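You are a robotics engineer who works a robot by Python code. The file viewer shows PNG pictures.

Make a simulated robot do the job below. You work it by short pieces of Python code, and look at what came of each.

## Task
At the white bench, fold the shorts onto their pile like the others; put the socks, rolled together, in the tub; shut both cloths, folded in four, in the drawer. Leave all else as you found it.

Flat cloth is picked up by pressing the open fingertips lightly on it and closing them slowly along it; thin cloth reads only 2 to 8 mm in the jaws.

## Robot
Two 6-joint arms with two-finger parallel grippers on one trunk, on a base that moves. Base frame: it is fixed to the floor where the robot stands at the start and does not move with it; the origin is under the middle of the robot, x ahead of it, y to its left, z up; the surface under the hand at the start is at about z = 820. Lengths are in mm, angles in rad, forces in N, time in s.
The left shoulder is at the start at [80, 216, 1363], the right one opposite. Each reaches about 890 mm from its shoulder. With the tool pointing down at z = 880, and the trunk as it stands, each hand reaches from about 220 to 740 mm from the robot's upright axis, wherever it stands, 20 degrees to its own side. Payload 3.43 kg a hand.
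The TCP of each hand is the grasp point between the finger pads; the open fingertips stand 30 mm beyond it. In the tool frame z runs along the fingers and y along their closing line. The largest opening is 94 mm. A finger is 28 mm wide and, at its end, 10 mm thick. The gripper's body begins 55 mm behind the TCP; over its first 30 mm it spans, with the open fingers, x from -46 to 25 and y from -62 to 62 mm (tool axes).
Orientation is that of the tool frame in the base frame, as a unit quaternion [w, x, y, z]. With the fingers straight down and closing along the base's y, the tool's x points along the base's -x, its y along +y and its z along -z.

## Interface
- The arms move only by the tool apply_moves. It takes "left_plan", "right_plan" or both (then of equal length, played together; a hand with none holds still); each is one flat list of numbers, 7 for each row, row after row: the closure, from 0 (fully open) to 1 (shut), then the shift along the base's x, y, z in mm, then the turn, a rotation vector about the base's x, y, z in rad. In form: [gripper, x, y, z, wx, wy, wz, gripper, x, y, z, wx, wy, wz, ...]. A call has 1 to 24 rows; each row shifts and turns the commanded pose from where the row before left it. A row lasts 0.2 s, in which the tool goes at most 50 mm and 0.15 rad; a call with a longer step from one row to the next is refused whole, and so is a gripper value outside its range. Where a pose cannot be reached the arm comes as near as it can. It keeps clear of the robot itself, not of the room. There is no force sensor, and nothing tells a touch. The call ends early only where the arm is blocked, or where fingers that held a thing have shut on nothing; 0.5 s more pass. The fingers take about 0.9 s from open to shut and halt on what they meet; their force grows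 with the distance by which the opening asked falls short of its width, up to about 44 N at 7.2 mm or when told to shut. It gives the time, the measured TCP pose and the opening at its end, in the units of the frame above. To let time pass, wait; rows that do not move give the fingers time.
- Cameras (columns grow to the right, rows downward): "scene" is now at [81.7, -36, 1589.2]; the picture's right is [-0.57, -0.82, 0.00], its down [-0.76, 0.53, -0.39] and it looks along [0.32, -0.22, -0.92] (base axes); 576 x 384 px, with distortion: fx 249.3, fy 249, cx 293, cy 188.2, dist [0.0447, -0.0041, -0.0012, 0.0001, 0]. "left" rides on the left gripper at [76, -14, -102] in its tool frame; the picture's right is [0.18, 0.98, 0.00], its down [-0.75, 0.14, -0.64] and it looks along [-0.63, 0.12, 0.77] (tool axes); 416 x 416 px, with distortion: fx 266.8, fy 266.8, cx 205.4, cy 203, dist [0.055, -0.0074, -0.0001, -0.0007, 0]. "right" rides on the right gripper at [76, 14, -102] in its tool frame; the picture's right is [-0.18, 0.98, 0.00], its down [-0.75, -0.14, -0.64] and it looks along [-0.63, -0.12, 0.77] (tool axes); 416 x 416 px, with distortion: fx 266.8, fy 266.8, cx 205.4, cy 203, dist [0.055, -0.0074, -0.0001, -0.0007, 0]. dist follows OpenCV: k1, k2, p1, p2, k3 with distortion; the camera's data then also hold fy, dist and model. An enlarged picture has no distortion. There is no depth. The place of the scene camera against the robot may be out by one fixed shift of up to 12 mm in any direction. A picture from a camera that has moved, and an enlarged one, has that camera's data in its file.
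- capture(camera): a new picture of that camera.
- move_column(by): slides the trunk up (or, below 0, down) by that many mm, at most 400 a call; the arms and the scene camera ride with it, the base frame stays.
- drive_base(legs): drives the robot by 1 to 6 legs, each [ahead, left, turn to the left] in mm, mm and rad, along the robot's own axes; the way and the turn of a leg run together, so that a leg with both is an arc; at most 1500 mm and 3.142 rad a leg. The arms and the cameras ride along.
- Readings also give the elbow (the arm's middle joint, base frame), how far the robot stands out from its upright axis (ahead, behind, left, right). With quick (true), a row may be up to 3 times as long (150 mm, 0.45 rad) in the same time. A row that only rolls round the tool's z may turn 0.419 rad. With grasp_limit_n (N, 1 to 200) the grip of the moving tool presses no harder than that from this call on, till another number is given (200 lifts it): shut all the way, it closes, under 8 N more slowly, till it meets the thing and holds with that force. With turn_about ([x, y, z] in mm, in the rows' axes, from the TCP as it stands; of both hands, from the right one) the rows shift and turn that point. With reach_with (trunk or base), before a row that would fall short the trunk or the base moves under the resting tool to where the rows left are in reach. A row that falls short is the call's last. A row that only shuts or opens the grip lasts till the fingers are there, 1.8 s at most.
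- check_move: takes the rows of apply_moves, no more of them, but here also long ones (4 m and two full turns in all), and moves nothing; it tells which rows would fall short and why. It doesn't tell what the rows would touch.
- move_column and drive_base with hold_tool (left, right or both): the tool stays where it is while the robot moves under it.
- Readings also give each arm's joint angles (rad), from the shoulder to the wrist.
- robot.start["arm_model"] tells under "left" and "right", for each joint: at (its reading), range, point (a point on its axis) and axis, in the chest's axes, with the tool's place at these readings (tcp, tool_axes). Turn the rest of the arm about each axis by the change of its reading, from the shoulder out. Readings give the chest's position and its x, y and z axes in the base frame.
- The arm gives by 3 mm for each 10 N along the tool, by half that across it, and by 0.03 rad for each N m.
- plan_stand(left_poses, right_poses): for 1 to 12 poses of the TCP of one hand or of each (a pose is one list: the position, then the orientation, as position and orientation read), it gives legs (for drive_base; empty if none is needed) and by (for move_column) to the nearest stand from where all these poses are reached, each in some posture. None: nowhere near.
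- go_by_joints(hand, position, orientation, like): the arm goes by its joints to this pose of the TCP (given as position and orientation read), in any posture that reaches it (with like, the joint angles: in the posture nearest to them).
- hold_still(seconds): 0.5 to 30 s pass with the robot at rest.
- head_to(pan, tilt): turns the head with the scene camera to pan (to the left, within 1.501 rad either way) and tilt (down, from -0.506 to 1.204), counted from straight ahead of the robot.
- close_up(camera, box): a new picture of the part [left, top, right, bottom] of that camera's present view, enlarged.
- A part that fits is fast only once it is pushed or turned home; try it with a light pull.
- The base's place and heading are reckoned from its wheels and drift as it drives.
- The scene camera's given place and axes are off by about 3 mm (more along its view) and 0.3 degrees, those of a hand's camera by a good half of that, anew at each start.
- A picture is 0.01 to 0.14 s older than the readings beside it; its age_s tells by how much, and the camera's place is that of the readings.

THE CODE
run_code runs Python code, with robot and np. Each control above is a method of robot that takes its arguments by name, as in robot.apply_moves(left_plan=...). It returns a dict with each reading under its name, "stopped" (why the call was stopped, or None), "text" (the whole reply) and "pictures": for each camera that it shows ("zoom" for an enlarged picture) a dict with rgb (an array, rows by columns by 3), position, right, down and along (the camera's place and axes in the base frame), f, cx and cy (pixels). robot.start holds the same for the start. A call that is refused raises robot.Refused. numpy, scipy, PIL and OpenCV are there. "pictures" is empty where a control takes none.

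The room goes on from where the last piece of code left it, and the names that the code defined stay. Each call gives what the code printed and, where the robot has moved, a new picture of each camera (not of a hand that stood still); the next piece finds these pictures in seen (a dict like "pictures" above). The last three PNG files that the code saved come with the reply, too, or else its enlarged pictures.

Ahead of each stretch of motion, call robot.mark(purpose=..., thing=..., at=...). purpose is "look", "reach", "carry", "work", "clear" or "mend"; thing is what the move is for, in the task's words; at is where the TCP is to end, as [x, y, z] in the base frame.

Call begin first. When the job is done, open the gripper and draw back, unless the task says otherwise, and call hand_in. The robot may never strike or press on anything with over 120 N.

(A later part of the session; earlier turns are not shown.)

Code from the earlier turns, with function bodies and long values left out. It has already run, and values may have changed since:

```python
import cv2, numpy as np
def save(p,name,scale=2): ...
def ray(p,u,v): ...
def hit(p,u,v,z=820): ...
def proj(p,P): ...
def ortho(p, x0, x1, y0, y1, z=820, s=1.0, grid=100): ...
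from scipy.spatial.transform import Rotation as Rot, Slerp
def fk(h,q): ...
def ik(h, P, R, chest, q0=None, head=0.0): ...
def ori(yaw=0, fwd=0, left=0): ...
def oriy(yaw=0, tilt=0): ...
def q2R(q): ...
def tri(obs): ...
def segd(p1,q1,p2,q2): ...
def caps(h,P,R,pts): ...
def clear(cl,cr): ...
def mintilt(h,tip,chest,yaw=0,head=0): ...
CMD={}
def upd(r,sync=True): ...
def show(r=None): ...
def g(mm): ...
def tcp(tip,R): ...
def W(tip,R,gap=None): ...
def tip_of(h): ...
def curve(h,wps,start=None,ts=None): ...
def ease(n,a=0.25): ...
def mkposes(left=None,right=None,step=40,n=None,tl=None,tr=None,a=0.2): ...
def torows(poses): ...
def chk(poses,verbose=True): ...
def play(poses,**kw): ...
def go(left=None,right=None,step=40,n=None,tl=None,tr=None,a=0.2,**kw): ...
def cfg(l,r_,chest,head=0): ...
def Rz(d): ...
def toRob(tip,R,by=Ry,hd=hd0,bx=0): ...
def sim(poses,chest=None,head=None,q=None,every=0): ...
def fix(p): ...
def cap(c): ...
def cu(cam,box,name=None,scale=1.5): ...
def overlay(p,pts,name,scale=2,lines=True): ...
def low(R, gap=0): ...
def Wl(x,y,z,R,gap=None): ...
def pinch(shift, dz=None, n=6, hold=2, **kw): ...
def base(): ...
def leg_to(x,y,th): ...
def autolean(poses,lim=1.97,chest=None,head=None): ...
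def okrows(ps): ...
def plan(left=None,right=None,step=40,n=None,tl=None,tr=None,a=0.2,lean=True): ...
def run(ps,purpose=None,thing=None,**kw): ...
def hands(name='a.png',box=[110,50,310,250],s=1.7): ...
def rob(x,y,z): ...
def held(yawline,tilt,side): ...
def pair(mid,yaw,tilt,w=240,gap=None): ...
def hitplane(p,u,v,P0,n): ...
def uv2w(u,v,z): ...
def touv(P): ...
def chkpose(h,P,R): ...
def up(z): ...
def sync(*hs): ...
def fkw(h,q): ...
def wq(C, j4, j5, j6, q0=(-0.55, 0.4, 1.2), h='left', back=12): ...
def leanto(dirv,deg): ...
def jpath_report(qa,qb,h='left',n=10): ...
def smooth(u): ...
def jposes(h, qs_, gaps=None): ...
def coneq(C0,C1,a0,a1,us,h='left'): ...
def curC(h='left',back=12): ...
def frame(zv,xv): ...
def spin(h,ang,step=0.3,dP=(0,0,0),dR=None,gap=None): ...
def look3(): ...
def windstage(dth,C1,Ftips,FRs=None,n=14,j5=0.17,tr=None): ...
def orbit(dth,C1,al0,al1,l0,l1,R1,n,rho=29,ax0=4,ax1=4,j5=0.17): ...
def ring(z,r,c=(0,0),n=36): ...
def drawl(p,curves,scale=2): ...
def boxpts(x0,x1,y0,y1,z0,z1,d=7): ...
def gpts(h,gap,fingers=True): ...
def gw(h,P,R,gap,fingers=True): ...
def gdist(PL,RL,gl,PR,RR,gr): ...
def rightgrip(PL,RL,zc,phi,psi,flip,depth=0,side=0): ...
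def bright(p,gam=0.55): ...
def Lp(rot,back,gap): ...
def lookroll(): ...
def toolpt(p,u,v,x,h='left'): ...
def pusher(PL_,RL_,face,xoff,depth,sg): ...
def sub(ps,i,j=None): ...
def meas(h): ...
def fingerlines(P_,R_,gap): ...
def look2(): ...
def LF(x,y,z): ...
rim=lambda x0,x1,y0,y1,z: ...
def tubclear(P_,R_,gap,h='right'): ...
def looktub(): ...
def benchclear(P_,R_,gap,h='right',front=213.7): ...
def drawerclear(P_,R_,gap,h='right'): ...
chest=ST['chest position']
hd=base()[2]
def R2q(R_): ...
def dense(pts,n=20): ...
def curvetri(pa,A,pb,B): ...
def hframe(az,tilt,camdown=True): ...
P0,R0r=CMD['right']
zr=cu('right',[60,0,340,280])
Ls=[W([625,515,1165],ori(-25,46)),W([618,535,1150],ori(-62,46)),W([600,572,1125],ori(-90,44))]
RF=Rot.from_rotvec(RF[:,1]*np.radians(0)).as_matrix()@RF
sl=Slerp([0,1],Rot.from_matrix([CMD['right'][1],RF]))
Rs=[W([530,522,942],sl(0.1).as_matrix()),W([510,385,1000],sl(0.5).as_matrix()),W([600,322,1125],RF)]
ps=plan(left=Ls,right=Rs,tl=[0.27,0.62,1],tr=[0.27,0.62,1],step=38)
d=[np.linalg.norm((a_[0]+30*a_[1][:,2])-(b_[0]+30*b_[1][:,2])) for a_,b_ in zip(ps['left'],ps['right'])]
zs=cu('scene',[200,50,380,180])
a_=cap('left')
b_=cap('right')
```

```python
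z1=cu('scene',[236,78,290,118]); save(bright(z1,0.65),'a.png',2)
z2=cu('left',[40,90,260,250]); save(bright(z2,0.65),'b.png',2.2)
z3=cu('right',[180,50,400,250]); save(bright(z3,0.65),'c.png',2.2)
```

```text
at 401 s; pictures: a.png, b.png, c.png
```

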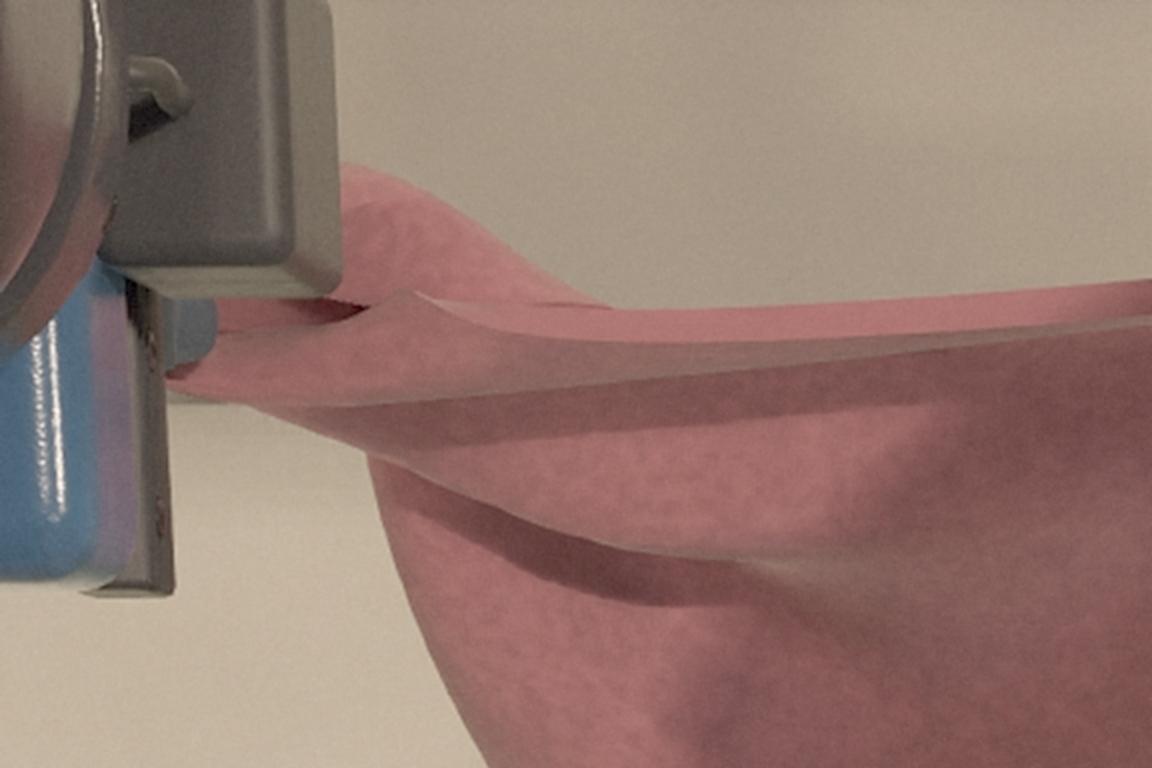

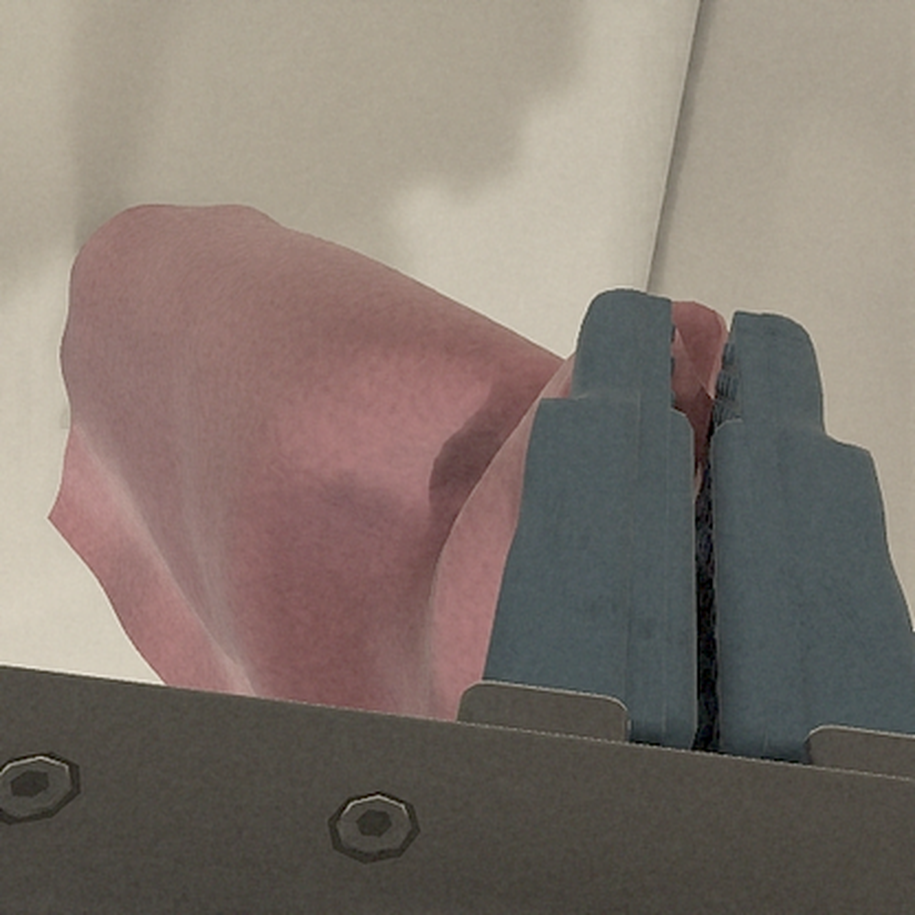

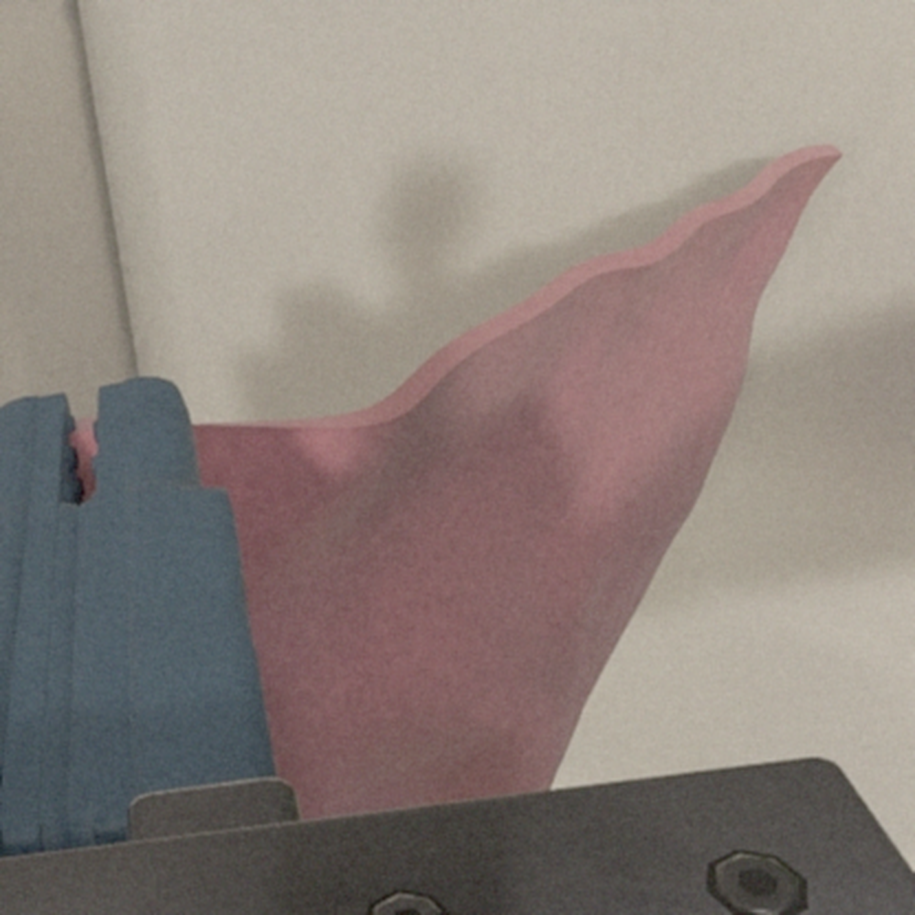

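```python
sync()
RLh=hframe(-42,15); RRh=ori(138,57)
wl=W([520,478,985],RLh); wr=W([605,400,1212],RRh)
cfg(wl,wr,chest,hd)
sl=Slerp([0,1],Rot.from_matrix([CMD['left'][1],RLh]))
ps=plan(left=[W([560,545,1045],sl(0.5).as_matrix()),wl],right=[W([603,358,1175],ori(114,51)),wr],tl=[0.5,1],tr=[0.5,1],step=36)
d=[np.linalg.norm((a_[0]+30*a_[1][:,2])-(b_[0]+30*b_[1][:,2])) for a_,b_ in zip(ps['left'],ps['right'])]; print(np.round(d))
sim(ps,every=3); chk(ps)
```

```text
left 0.0 [-0.09 -0.15  2.12  0.82 -0.91 -0.77] right 0.0 [-0.47  0.64  2.16 -0.4  -1.84 -2.25] clear 127
[247. 244. 240. 236. 233. 231. 231. 232. 233. 235. 238. 241. 246. 251.
 254. 255.]
0 [0.0, 0.0] 159 [-0.21  0.51  2.17 -0.14 -1.92 -1.45] [-0.26  0.53  2.15 -0.18 -1.92 -1.46]
3 [0.0, 0.0] 159 [-0.14  0.4   2.22  0.07 -1.84 -1.24] [-0.3   0.56  2.16 -0.23 -1.92 -1.6 ]
6 [0.0, 0.0] 165 [-0.06  0.24  2.25  0.32 -1.64 -1.02] [-0.34  0.59  2.17 -0.27 -1.9  -1.79]
9 [0.0, 0.0] 176 [-0.01  0.07  2.23  0.53 -1.39 -0.88] [-0.4   0.61  2.17 -0.33 -1.88 -1.98]
12 [0.0, 0.0] 149 [-0.04 -0.09  2.16  0.72 -1.07 -0.79] [-0.45  0.64  2.16 -0.38 -1.85 -2.16]
15 [0.0, 0.0] 129 [-0.08 -0.15  2.11  0.82 -0.91 -0.77] [-0.47  0.65  2.15 -0.4  -1.83 -2.25]
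rows 16 worst ik err 0 min clearance 129 lowest elbow 957
check: 16 rows; every row is in reach
at 401 s; pictures: scene
```

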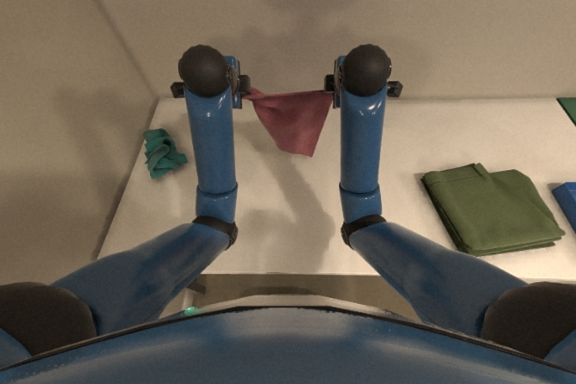

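```python
robot.mark(purpose='mend',thing='pink cloth: take the left corner again without the pleat',at=[500,497,993])
PLe,RLe,_=ps['left'][-1]
ps['left']+=[(PLe,RLe,g(30)),(PLe-RLe[:,2]*8,RLe,g(56)),(PLe-RLe[:,2]*25,RLe,g(60)),(PLe-RLe[:,2]*40,RLe,g(60))]
ps['right']+=[ps['right'][-1]]*4
try: play(ps); show()
except RuntimeError as e: print(e)
import time
robot.hold_still(seconds=1.0)
zs=cu('scene',[230,60,360,190]); save(bright(zs,0.75),'a.png',2)
zl=cu('left',[0,0,416,416]); save(bright(zl,0.7),'b.png',2)
```

```text
t 405.5 stopped None base [-21.3, 443.8, -0.006] chest z 1320.9
  left [ 469.4  523.7 1003.4] tip [490.9 504.3 995.4] err [-0.4  0.5  0.3] rot err 0.007 gap 59.6 q [ 0.   -0.22  0.    2.22  0.87 -1.   -0.81]
  right [ 580.2  398.8 1228.2] tip [ 605.4  398.9 1211.9] err [ 0.4 -1.2 -0.1] rot err 0.004 gap 2.5 q [-0.47  0.64  0.    2.15 -0.4  -1.83 -2.25]
at 407 s; pictures: scene, right, left, a.png, b.png
```

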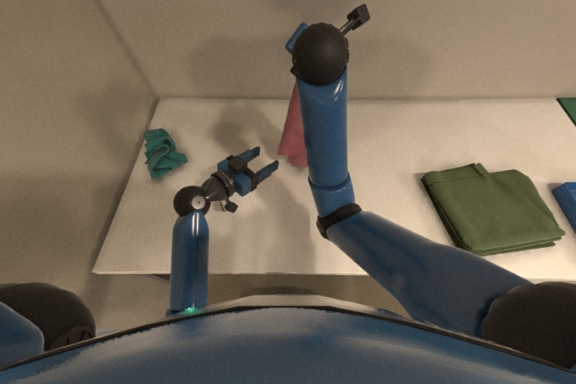

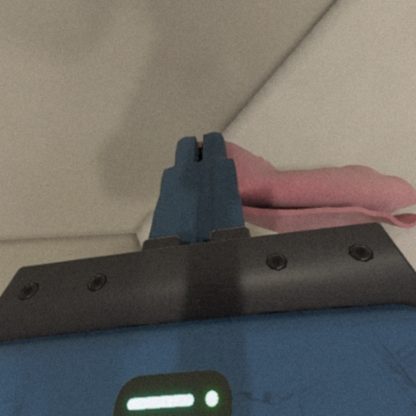

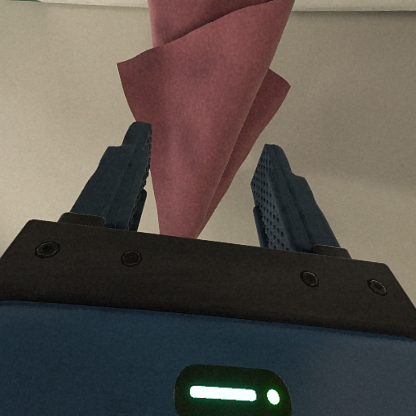

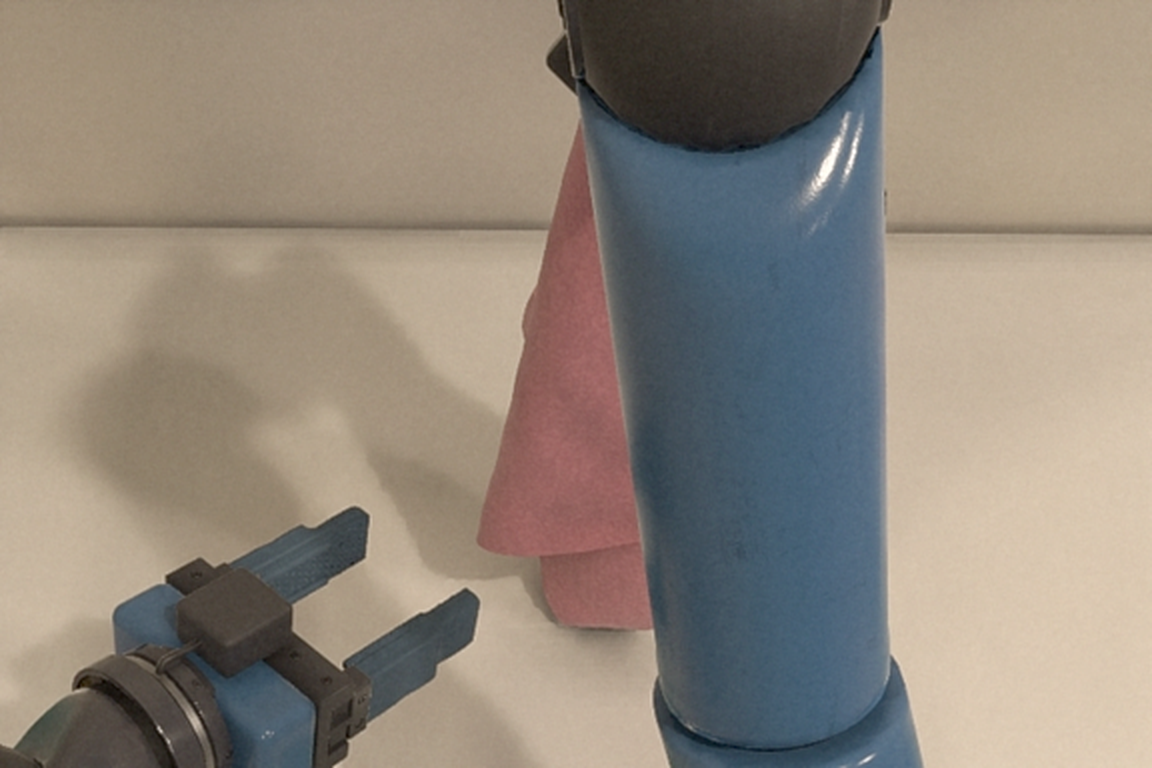

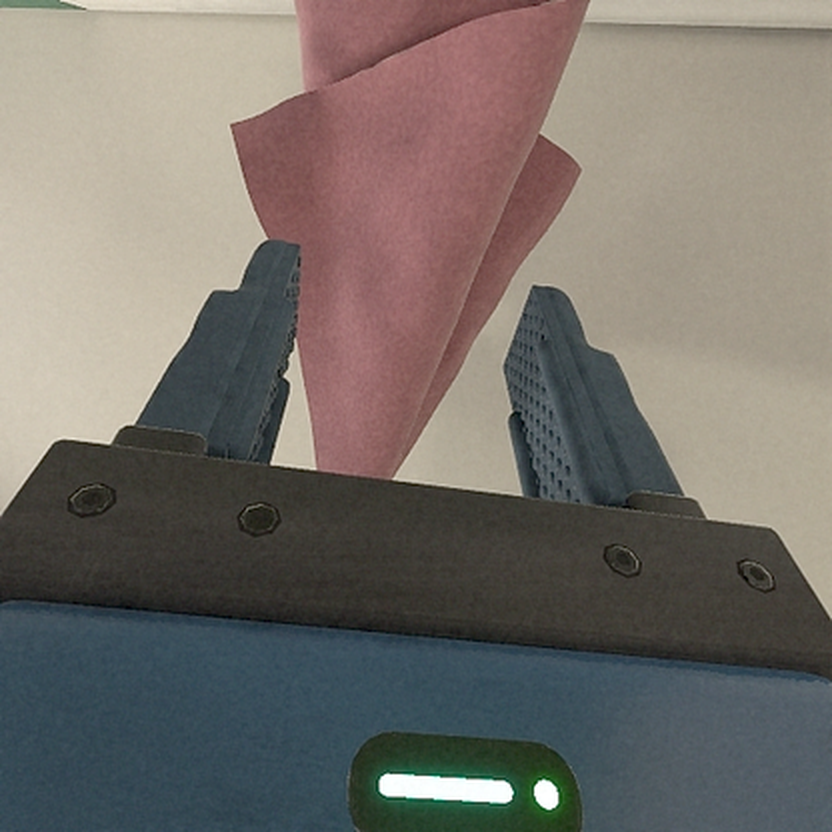

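```python
robot.hold_still(seconds=1.5)
zs=cu('scene',[265,95,320,165]); zl=cu('left',[180,0,340,200])
save(bright(zs,0.75),'a.png',2); save(bright(zl,0.7),'b.png',2)
zr=cu('right',[200,120,416,260]); save(bright(zr,0.7),'c.png',2)
```

```text
at 410 s; pictures: scene, a.png, b.png, c.png
```

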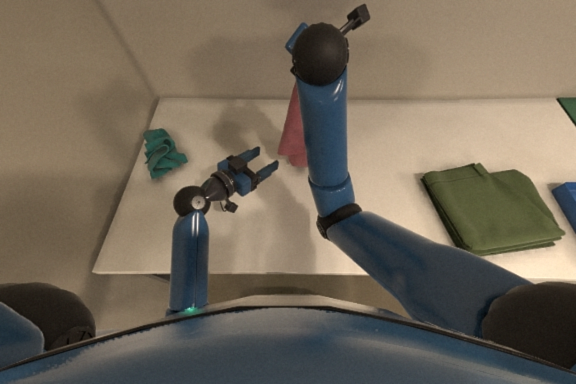

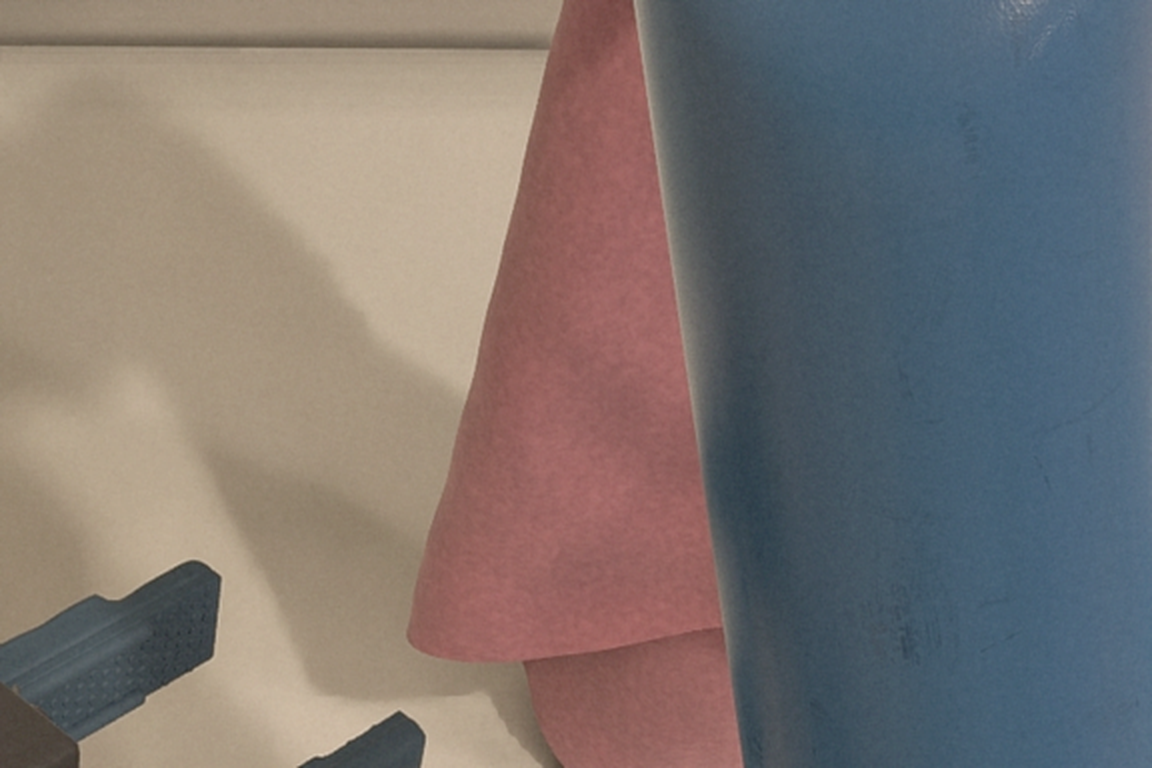

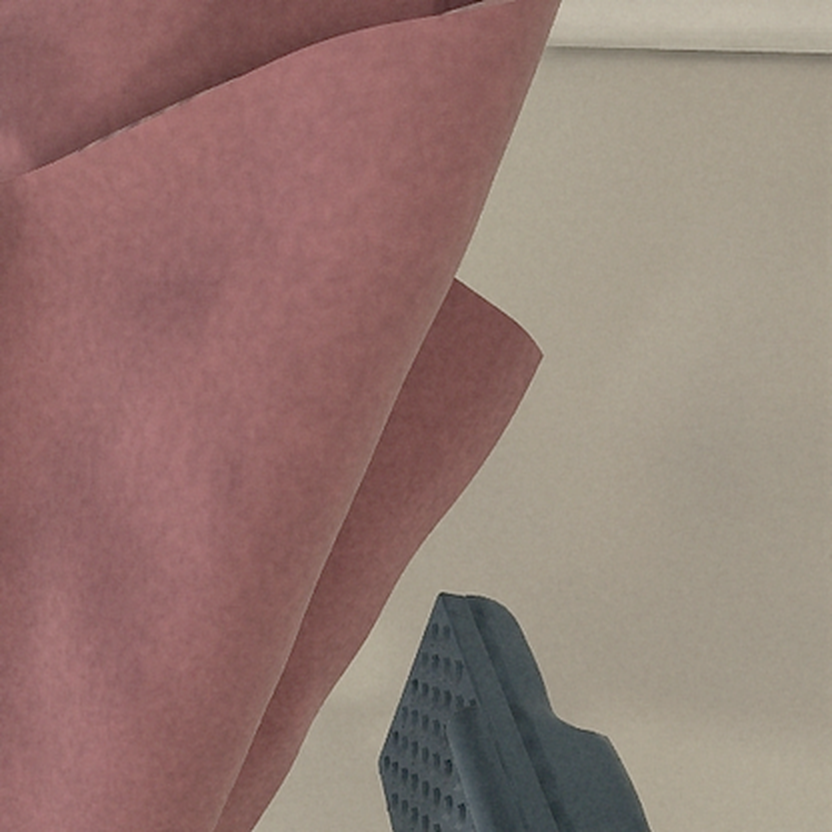

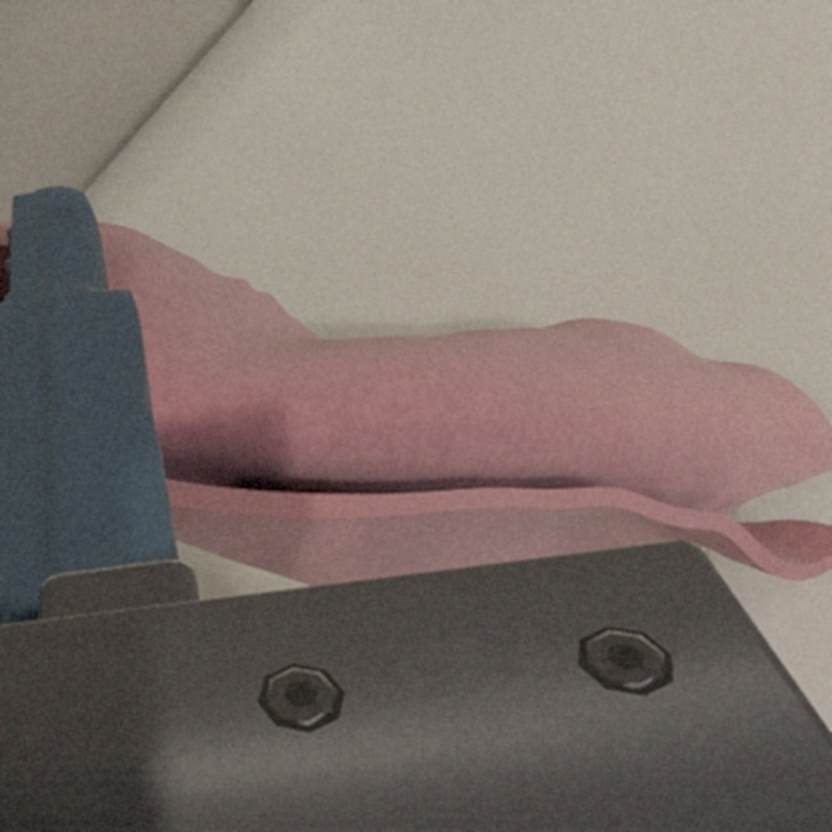

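```python
zlA=zl
Dp=tip_of('right')-CMD['right'][1][:,2]*15
o_,d_=zl['position'],None
def raypts(p,u_,v_,ts):
    o=np.array(p['position'],float); q=hitplane(p,u_,v_,o+np.array(p['along'])*100,np.array(p['along'])); d=(q-o)/np.linalg.norm(q-o); return [o+d*t for t in ts]
for P_ in raypts(zl,543/2,355/2,range(220,420,25)): print(P_.round(),np.linalg.norm(P_-Dp).round())
print('fold',tri([(zs,408/2,636/2),(zl,560/2,-12/2)]))
zfull=cap('left')
for P_ in raypts(zfull,117,63,range(160,300,25)): print('C',P_.round(),np.linalg.norm(P_-Dp).round())
```

```text
[573. 506. 950.] 291.0
[596. 496. 950.] 287.0
[619. 487. 949.] 286.0
[642. 477. 948.] 287.0
[665. 467. 947.] 290.0
[688. 457. 947.] 295.0
[711. 447. 946.] 302.0
[734. 438. 945.] 311.0
fold (array([582.09445708, 484.7714619 , 894.1784176 ]), [2.652374006879515, 2.652374006879567])
C [461. 461. 957.] 300.0
C [475. 440. 957.] 290.0
C [490. 420. 957.] 283.0
C [504. 399. 958.] 277.0
C [518. 378. 958.] 274.0
C [532. 358. 958.] 273.0
at 410 s; pictures: none, as the robot has not moved
```

```python
sync('left')
RA=hframe(-74,15)
wl=W([655,545,968],RA,60)
cfg(wl,(CMD['right'][0],CMD['right'][1]),chest,hd)
ps=plan(left=[W([565,560,985],hframe(-58,15),60),wl],step=40,lean=False)
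try: run(ps,'reach','pink cloth, the next corner')
except RuntimeError as e: print(e)
zl=cu('left',[40,0,380,300]); save(bright(zl,0.7),'b.png',2)
zs=cu('scene',[250,95,320,165]); save(bright(zs,0.75),'a.png',2)
```

```text
left 0.0 [ 0.2   0.55  1.14  1.3  -1.52 -1.44] right 0.0 [-0.47  0.64  2.16 -0.4  -1.84 -2.25] clear 240
rows 7 worst ik err 0 min clearance 150 lowest elbow 957
check: 7 rows; every row is in reach
t 412.2 stopped None base [-21.3, 443.8, -0.006] chest z 1320.9
  left [647.1 573.2 976.4] tip [655.1 545.3 968.8] err [0.1 0.3 0.6] rot err 0.008 gap 59.6 q [ 0.2   0.55  0.    1.12  1.31 -1.52 -1.45]
  right [ 580.1  398.8 1228.2] tip [ 605.3  398.9 1211.9] err [ 0.3 -1.2 -0.1] rot err 0.004 gap 2.5 q [-0.47  0.64  0.    2.15 -0.39 -1.83 -2.25]
at 413 s; pictures: scene, left, b.png, a.png
```

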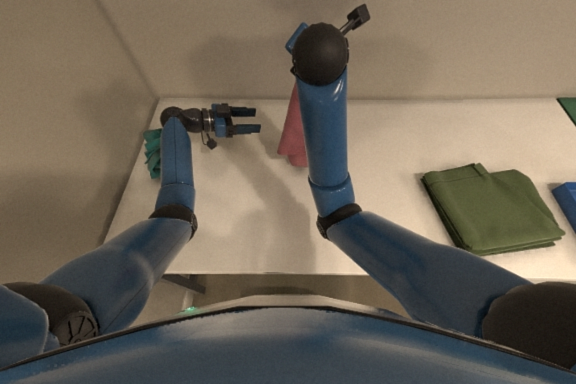

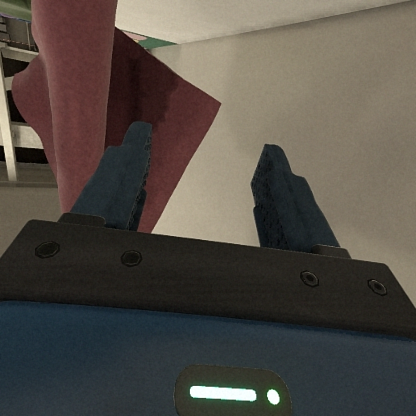

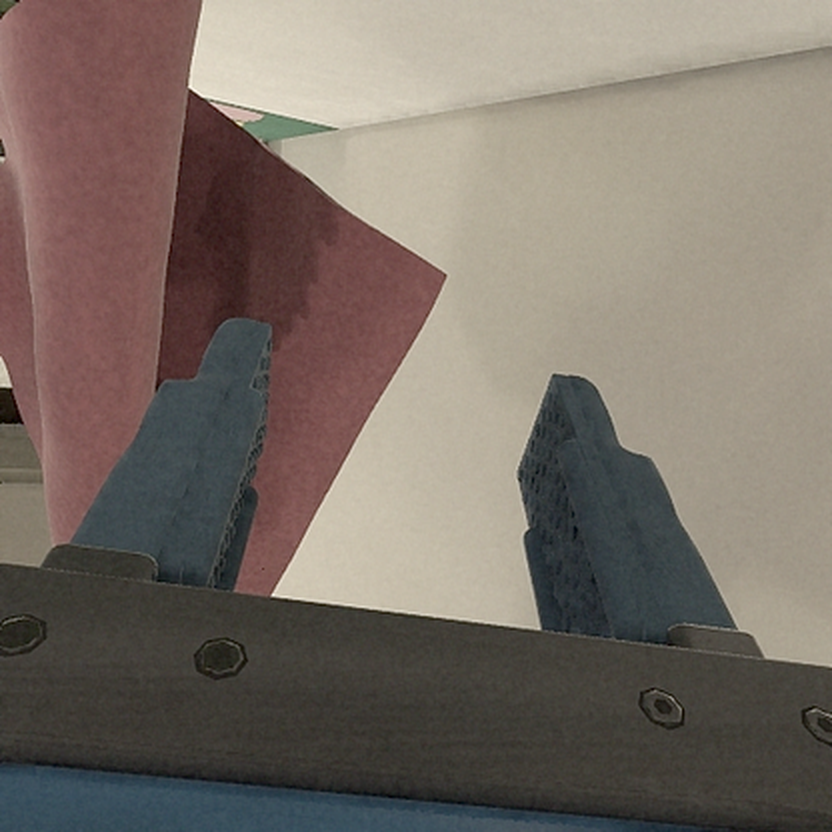

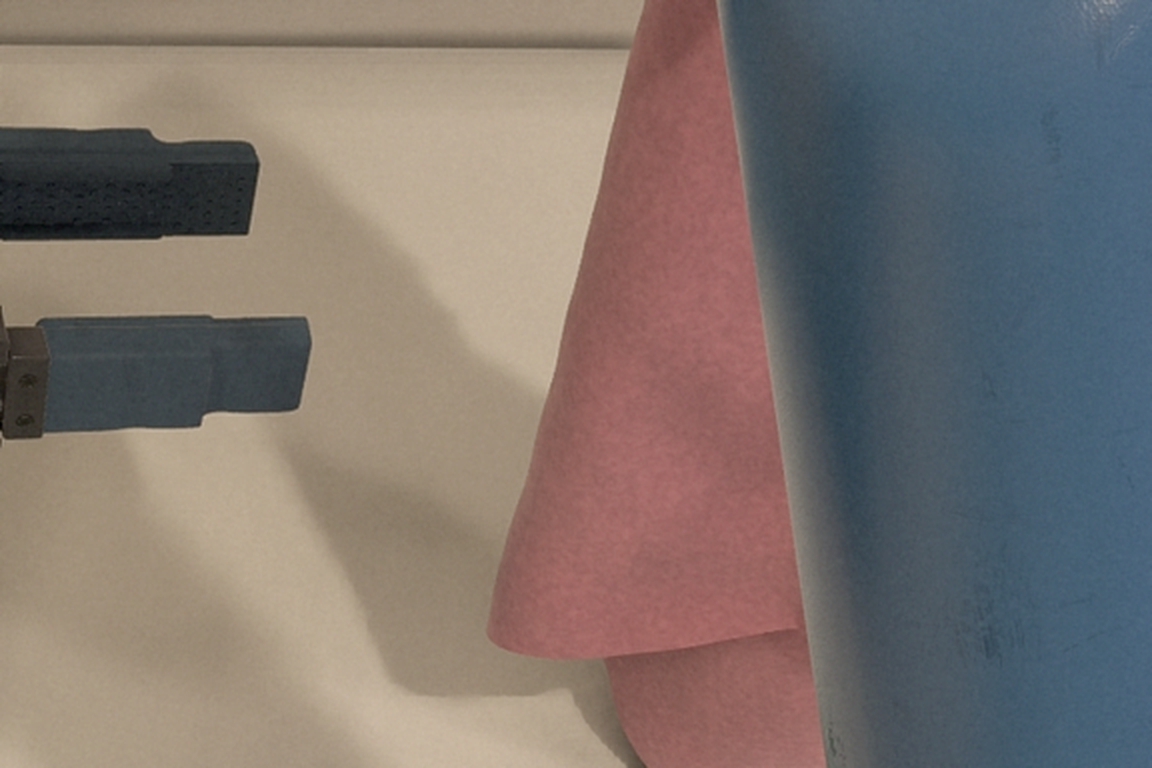

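```python
A=tri([(zlA,543/2,355/2),(zl,446/2,275/2)]); print(A, np.linalg.norm(A[0]-Dp))
up_A=np.array([(543,355),(500,445),(440,520),(400,580),(320,710),(255,830)])/2; up_l=np.array([(446,275),(410,345),(370,415),(320,510),(275,595)])/2
for t in curvetri(zlA,up_A,zl,up_l): print('up',t[0].round(),np.round(t[1][0],1))
lo_A=np.array([(543,355),(520,325),(490,302),(456,279)])/2; lo_l=np.array([(446,275),(390,238),(340,205),(300,170),(240,125),(190,90)])/2
for t in curvetri(zlA,lo_A,zl,lo_l): print('lo',t[0].round(),np.round(t[1][0],1))
```

```text
(array([696.55437379, 453.37154719, 946.40191096]), [0.0215379398450292, 0.021537939845046213]) 297.72679032393313
up [697. 453. 946.] 0.0
up [689. 452. 971.] 0.0
up [684. 442. 994.] 0.2
up [ 679.  437. 1013.] 0.2
up [ 668.  427. 1055.] 0.5
up [ 656.  421. 1095.] 0.4
lo [697. 453. 946.] 0.0
lo [683. 451. 941.] 0.1
lo [674. 445. 937.] 0.1
lo [667. 437. 933.] 0.0
at 413 s; pictures: none, as the robot has not moved
```

```python
sync()
tR=tip_of('right'); RRs=Rz(55)@CMD['right'][1]
RA=hframe(-86,15)
wl=W([610,570,968],RA,56); wr=W(tR,RRs)
cfg(wl,wr,chest,hd)
ps=plan(left=[wl],right=[wr],step=34,lean=False)
try: run(ps,'reach','pink cloth, the next corner')
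except RuntimeError as e: print(e)
robot.hold_still(seconds=1.5)
zl=cu('left',[40,0,380,300]); save(bright(zl,0.7),'b.png',2)
zs=cu('scene',[235,90,325,170]); save(bright(zs,0.75),'a.png',2)
```

```text
left 0.0 [ 0.26  0.58  1.08  1.32 -1.77 -1.53] right 88.3 [ 0.04  0.66  1.86  0.94 -1.7   3.  ] clear 272
rows 12 worst ik err 0 min clearance 244 lowest elbow 1032
check: 12 rows; every row is in reach
t 416.0 stopped None base [-21.3, 443.8, -0.006] chest z 1320.9
  left [608.4 599.1 974.5] tip [610.4 570.3 966.5] err [ 0.4  0.2 -1.3] rot err 0.011 gap 56.7 q [ 0.26  0.59  0.    1.07  1.31 -1.77 -1.53]
  right [ 591.8  378.3 1228.1] tip [ 606.2  399.  1211.8] err [ 0.9  0.1 -0.1] rot err 0.002 gap 2.5 q [-0.03  0.7   0.    1.99  0.78 -1.85 -2.78]
at 418 s; pictures: scene, right, left, b.png, a.png
```

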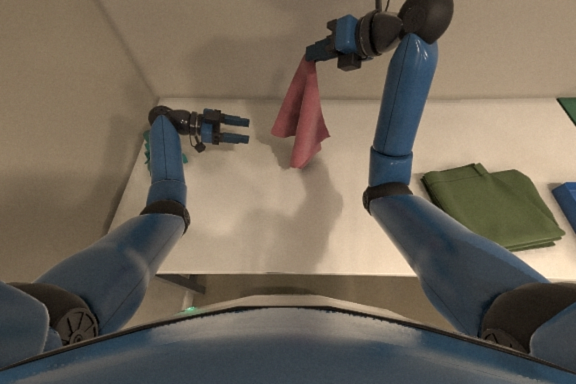

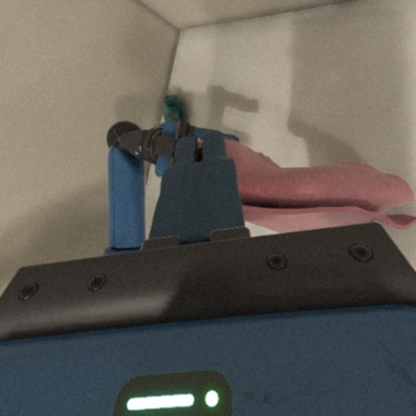

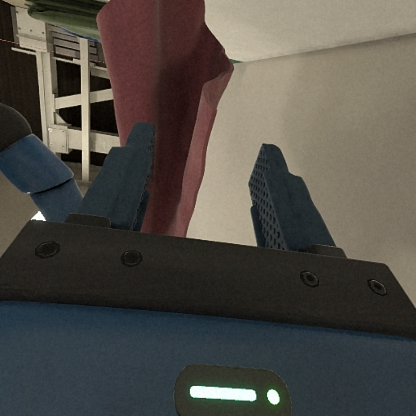

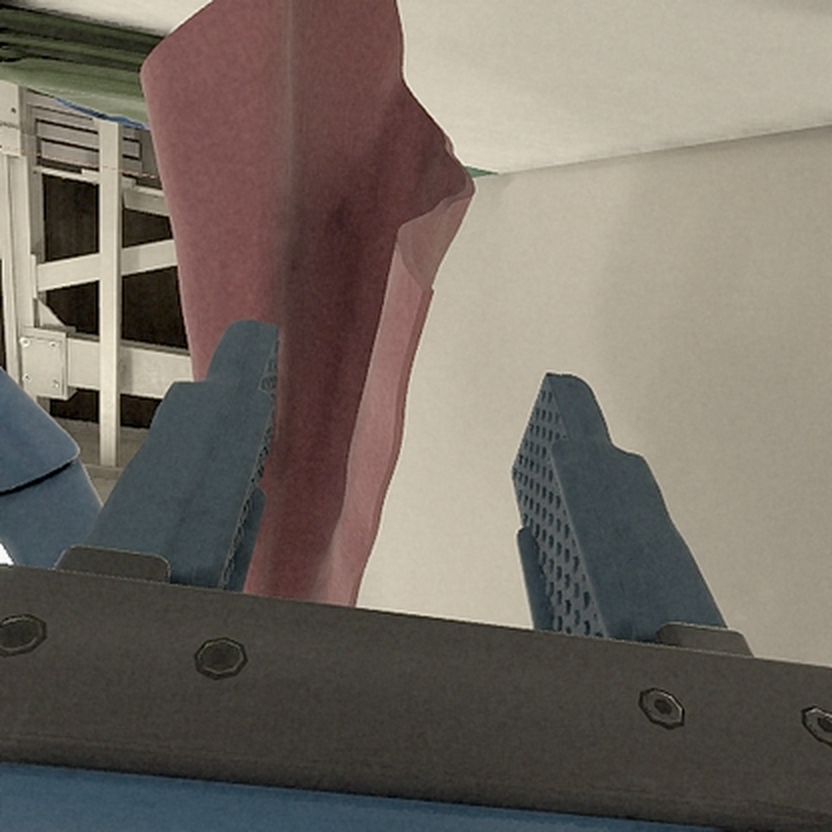

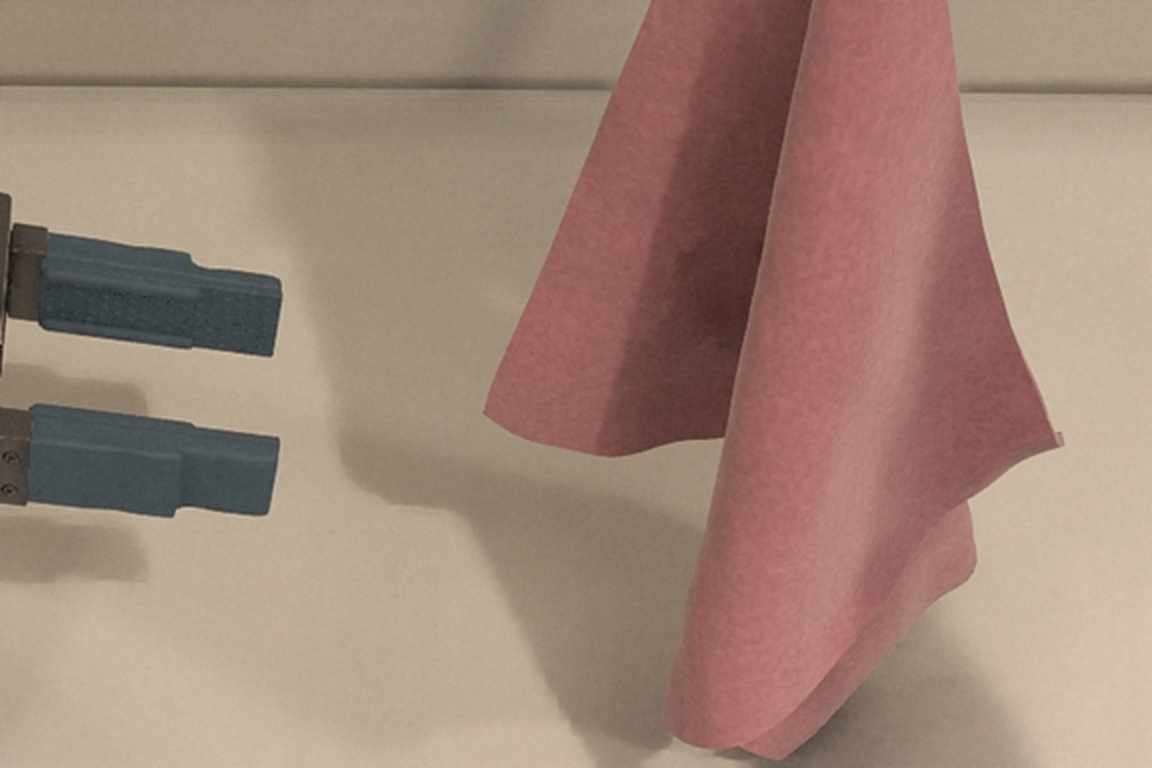

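```python
show()
```

```text
t 416.0 stopped None base [-21.3, 443.8, -0.006] chest z 1320.9
  left [608.4 599.1 974.5] tip [610.4 570.3 966.5] err [ 0.4  0.2 -1.3] rot err 0.011 gap 56.7 q [ 0.26  0.59  0.    1.07  1.31 -1.77 -1.53]
  right [ 591.8  378.3 1228.1] tip [ 606.2  399.  1211.8] err [ 0.9  0.1 -0.1] rot err 0.002 gap 2.5 q [-0.03  0.7   0.    1.99  0.78 -1.85 -2.78]
at 418 s; pictures: none, as the robot has not moved
```

```python
ps_=cap('scene'); pl_=cap('left'); pr_=cap('right')
save(ps_,'a.png',2); save(pl_,'b.png',2); save(pr_,'c.png',1.5)
```

```text
at 418 s; pictures: a.png, b.png, c.png
```

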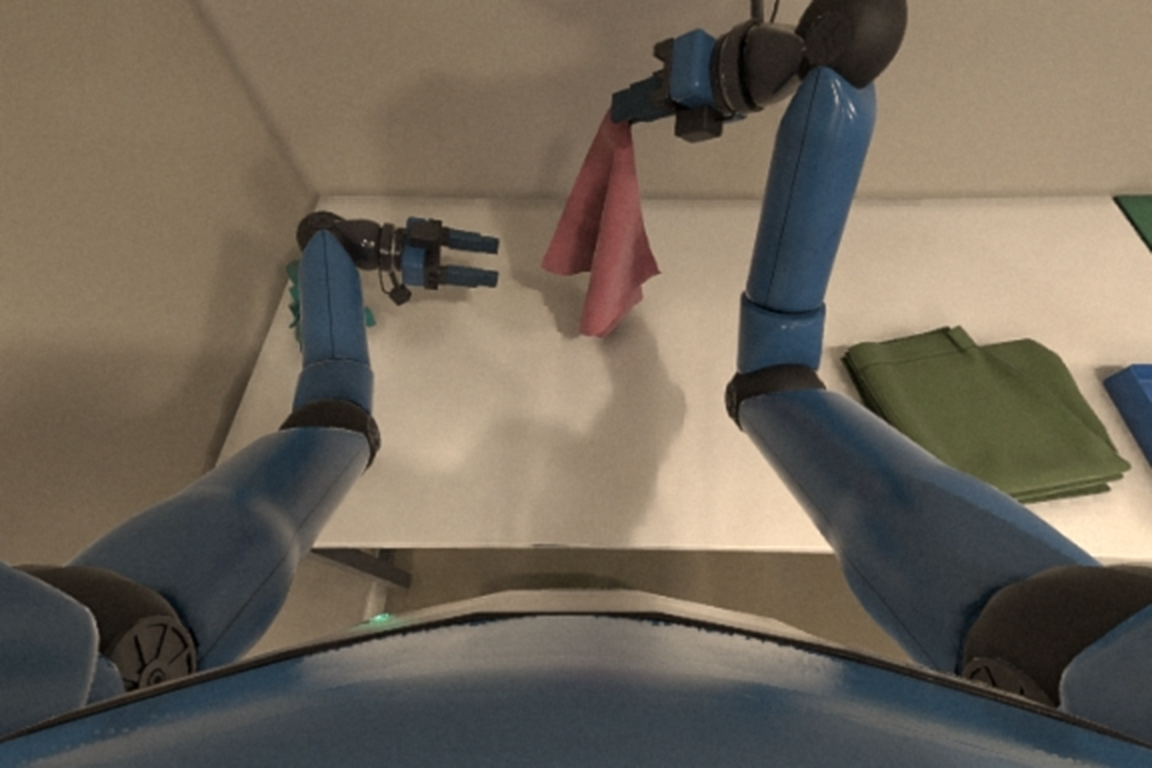

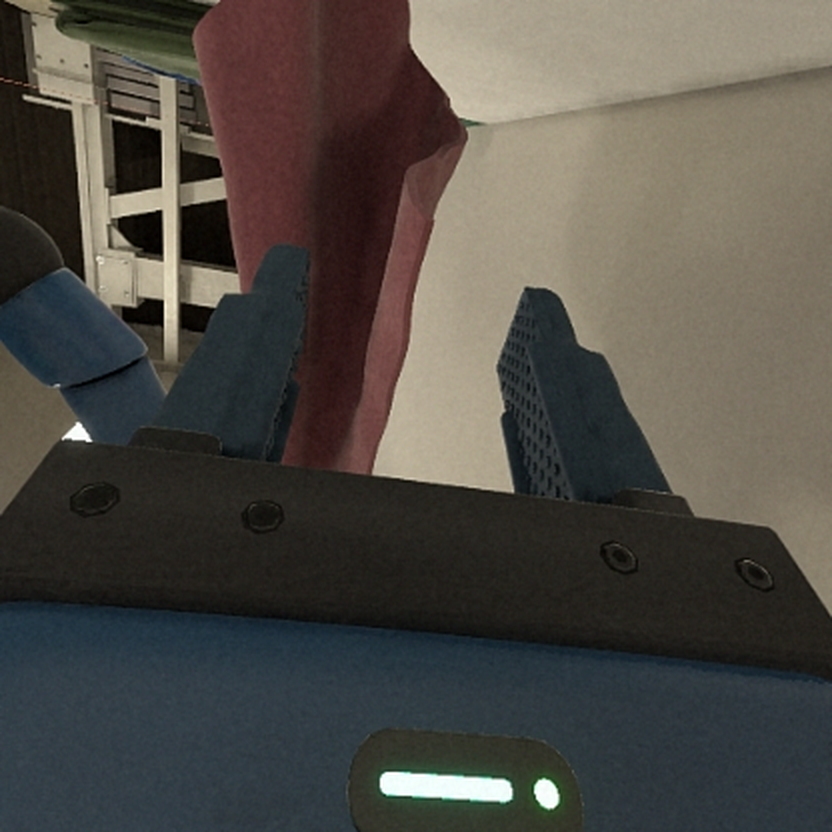

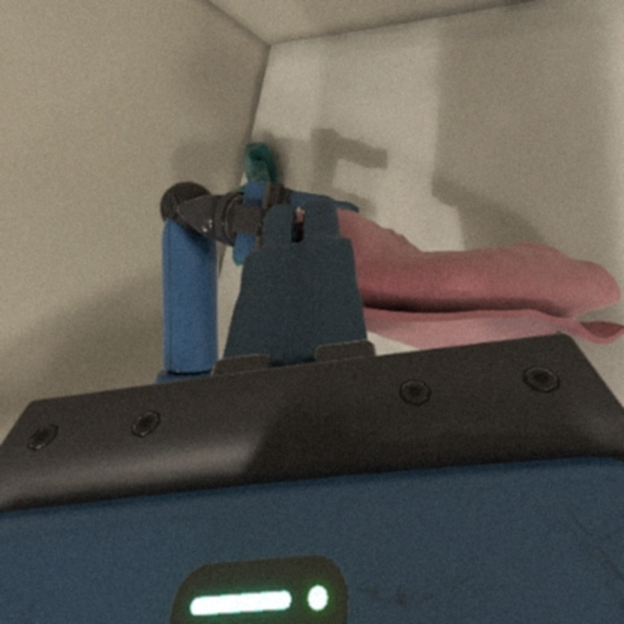

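```python
zs=cu('scene',[235,85,335,175],'a.png',2)
zl=cu('left',[150,40,280,170],'b.png',2)
print(zs['rgb'].shape,zl['rgb'].shape)
```

```text
(384, 576, 3) (416, 416, 3)
at 418 s; pictures: a.png, b.png
```

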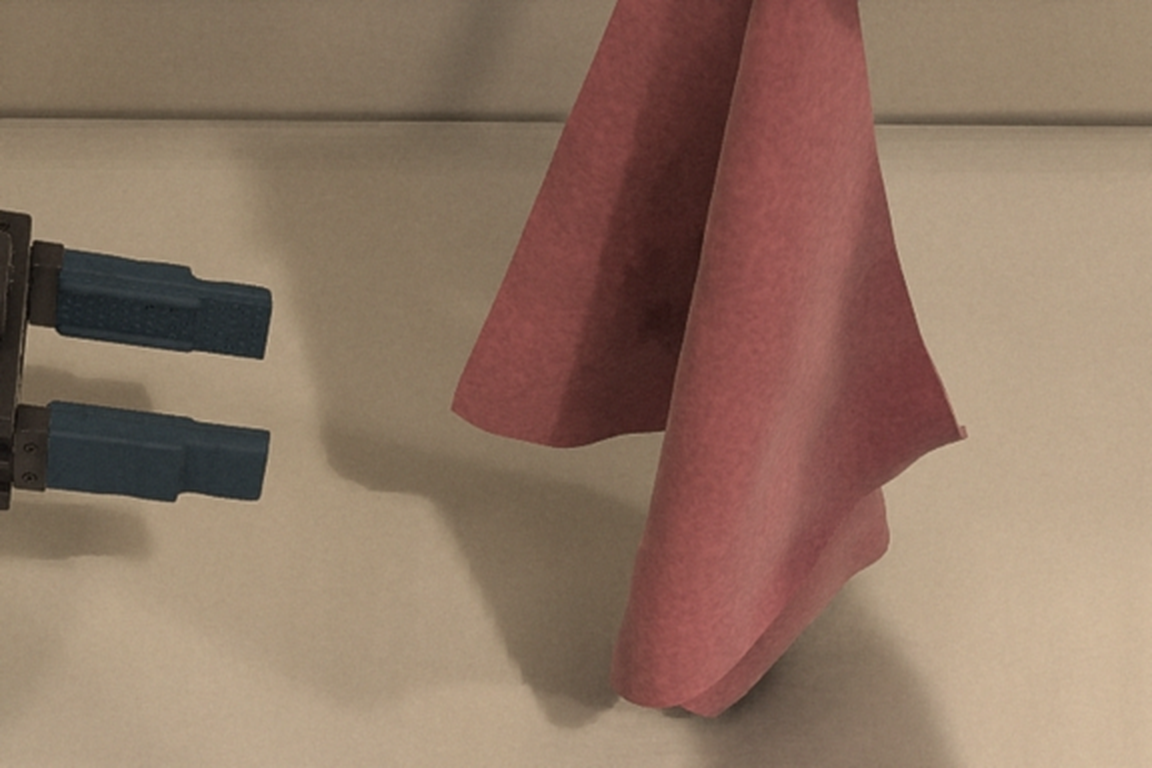

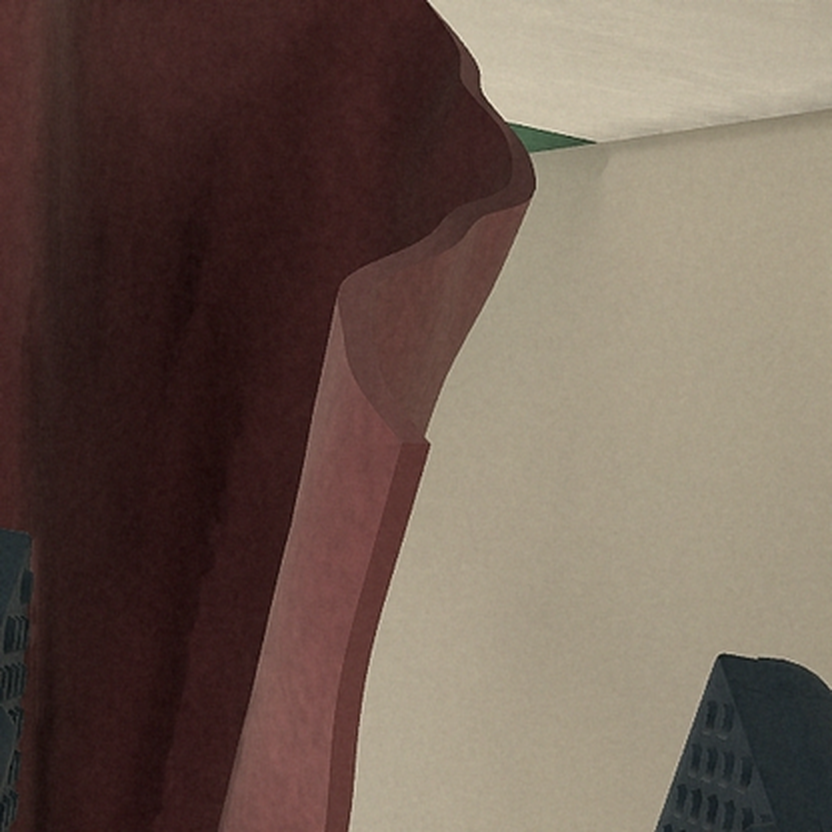

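```python
A,res=tri([(zs,452/2,410/2),(zl,416/2,440/2)]); print(A.round(1),res, np.linalg.norm(A-tip_of('right')))
# lower edge
ptsA=np.array([(452,410),(480,428),(520,441),(560,447),(600,441),(640,434),(665,430)])/2
ptsB=np.array([(416,440),(385,412),(355,370),(342,320),(345,283),(400,258),(440,240),(470,212),(520,195)])/2
print(curvetri(zs,ptsA,zl,ptsB))
ptsA=np.array([(452,410),(480,340),(520,245),(560,140),(590,65),(615,0)])/2
ptsB=np.array([(416,440),(385,560),(355,680),(340,800),(338,832)])/2
print(curvetri(zs,ptsA,zl,ptsB))
```

```text
[620.6 502.7 945.2] [1.0766400929326956, 1.0766400929328843] 286.6305240733297
[(array([619.4091884 , 502.50063265, 944.83660744]), [0.05456499189208908, 0.054564991892135456]), (array([614.53102801, 492.22422739, 940.52182398]), [0.0016120260397214127, 0.0016120260396846092]), (array([622.05152374, 478.32413455, 924.74065819]), [0.007738008597801669, 0.007738008598102577]), (array([614.2455375 , 462.8144745 , 930.73677095]), [0.34319752293189204, 0.34319752293179806]), (array([616.305363  , 447.73918091, 931.13691847]), [0.023816286481980465, 0.023816286482132614]), (array([621.69881555, 432.67691016, 928.92284132]), [0.000817566926876931, 0.0008175669271403351]), (array([624.60422338, 423.1807009 , 927.85986947]), [0.006034569476566511, 0.0060345694766289005])]
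[(array([620.57129569, 502.74738888, 945.21112354]), [1.0766400929326956, 1.0766400929328843]), (array([621.53397299, 489.93581288, 979.22566994]), [0.14240732700349776, 0.14240732700373424]), (array([ 629.77132407,  472.46628822, 1009.50396053]), [5.164833133959603, 5.1648331339597835]), (array([ 642.15646064,  453.38165087, 1027.04242319]), [19.01843469567636, 19.018434695676373]), (array([ 650.31315321,  439.65955962, 1039.64058719]), [28.523325358967494, 28.52332535896731]), (array([ 656.88507311,  428.37017758, 1050.4535011 ]), [36.60235738313843, 36.6023573831385])]
at 418 s; pictures: none, as the robot has not moved
```

```python
RL=hframe(-88,17)
p=plan(left=[W([617,520,958],RL,50),W([617.5,476,949.5],RL,42)],step=25)
run(p,'reach','pink cloth corner')
zs=cu('scene',[235,85,335,175],'a.png',2)
zl=cu('left',[120,60,320,260],'b.png',2)
```

```text
rows 5 worst ik err 0 min clearance 234 lowest elbow 1039
check: 5 rows; every row is in reach
t 419.0 stopped None base [-21.3, 443.8, -0.006] chest z 1320.9
  left [616.7 503.7 957.2] tip [617.7 475.  948.4] err [ 0.2 -1.  -1.1] rot err 0.006 gap 41.8 q [ 0.08  0.59  0.    1.03  1.27 -1.63 -1.53]
  right [ 591.9  378.2 1228.2] tip [ 606.3  398.9 1211.9] err [1. 0. 0.] rot err 0.002 gap 2.5 q [-0.03  0.7   0.    1.99  0.78 -1.85 -2.78]
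at 419 s; pictures: scene, left, a.png, b.png
```

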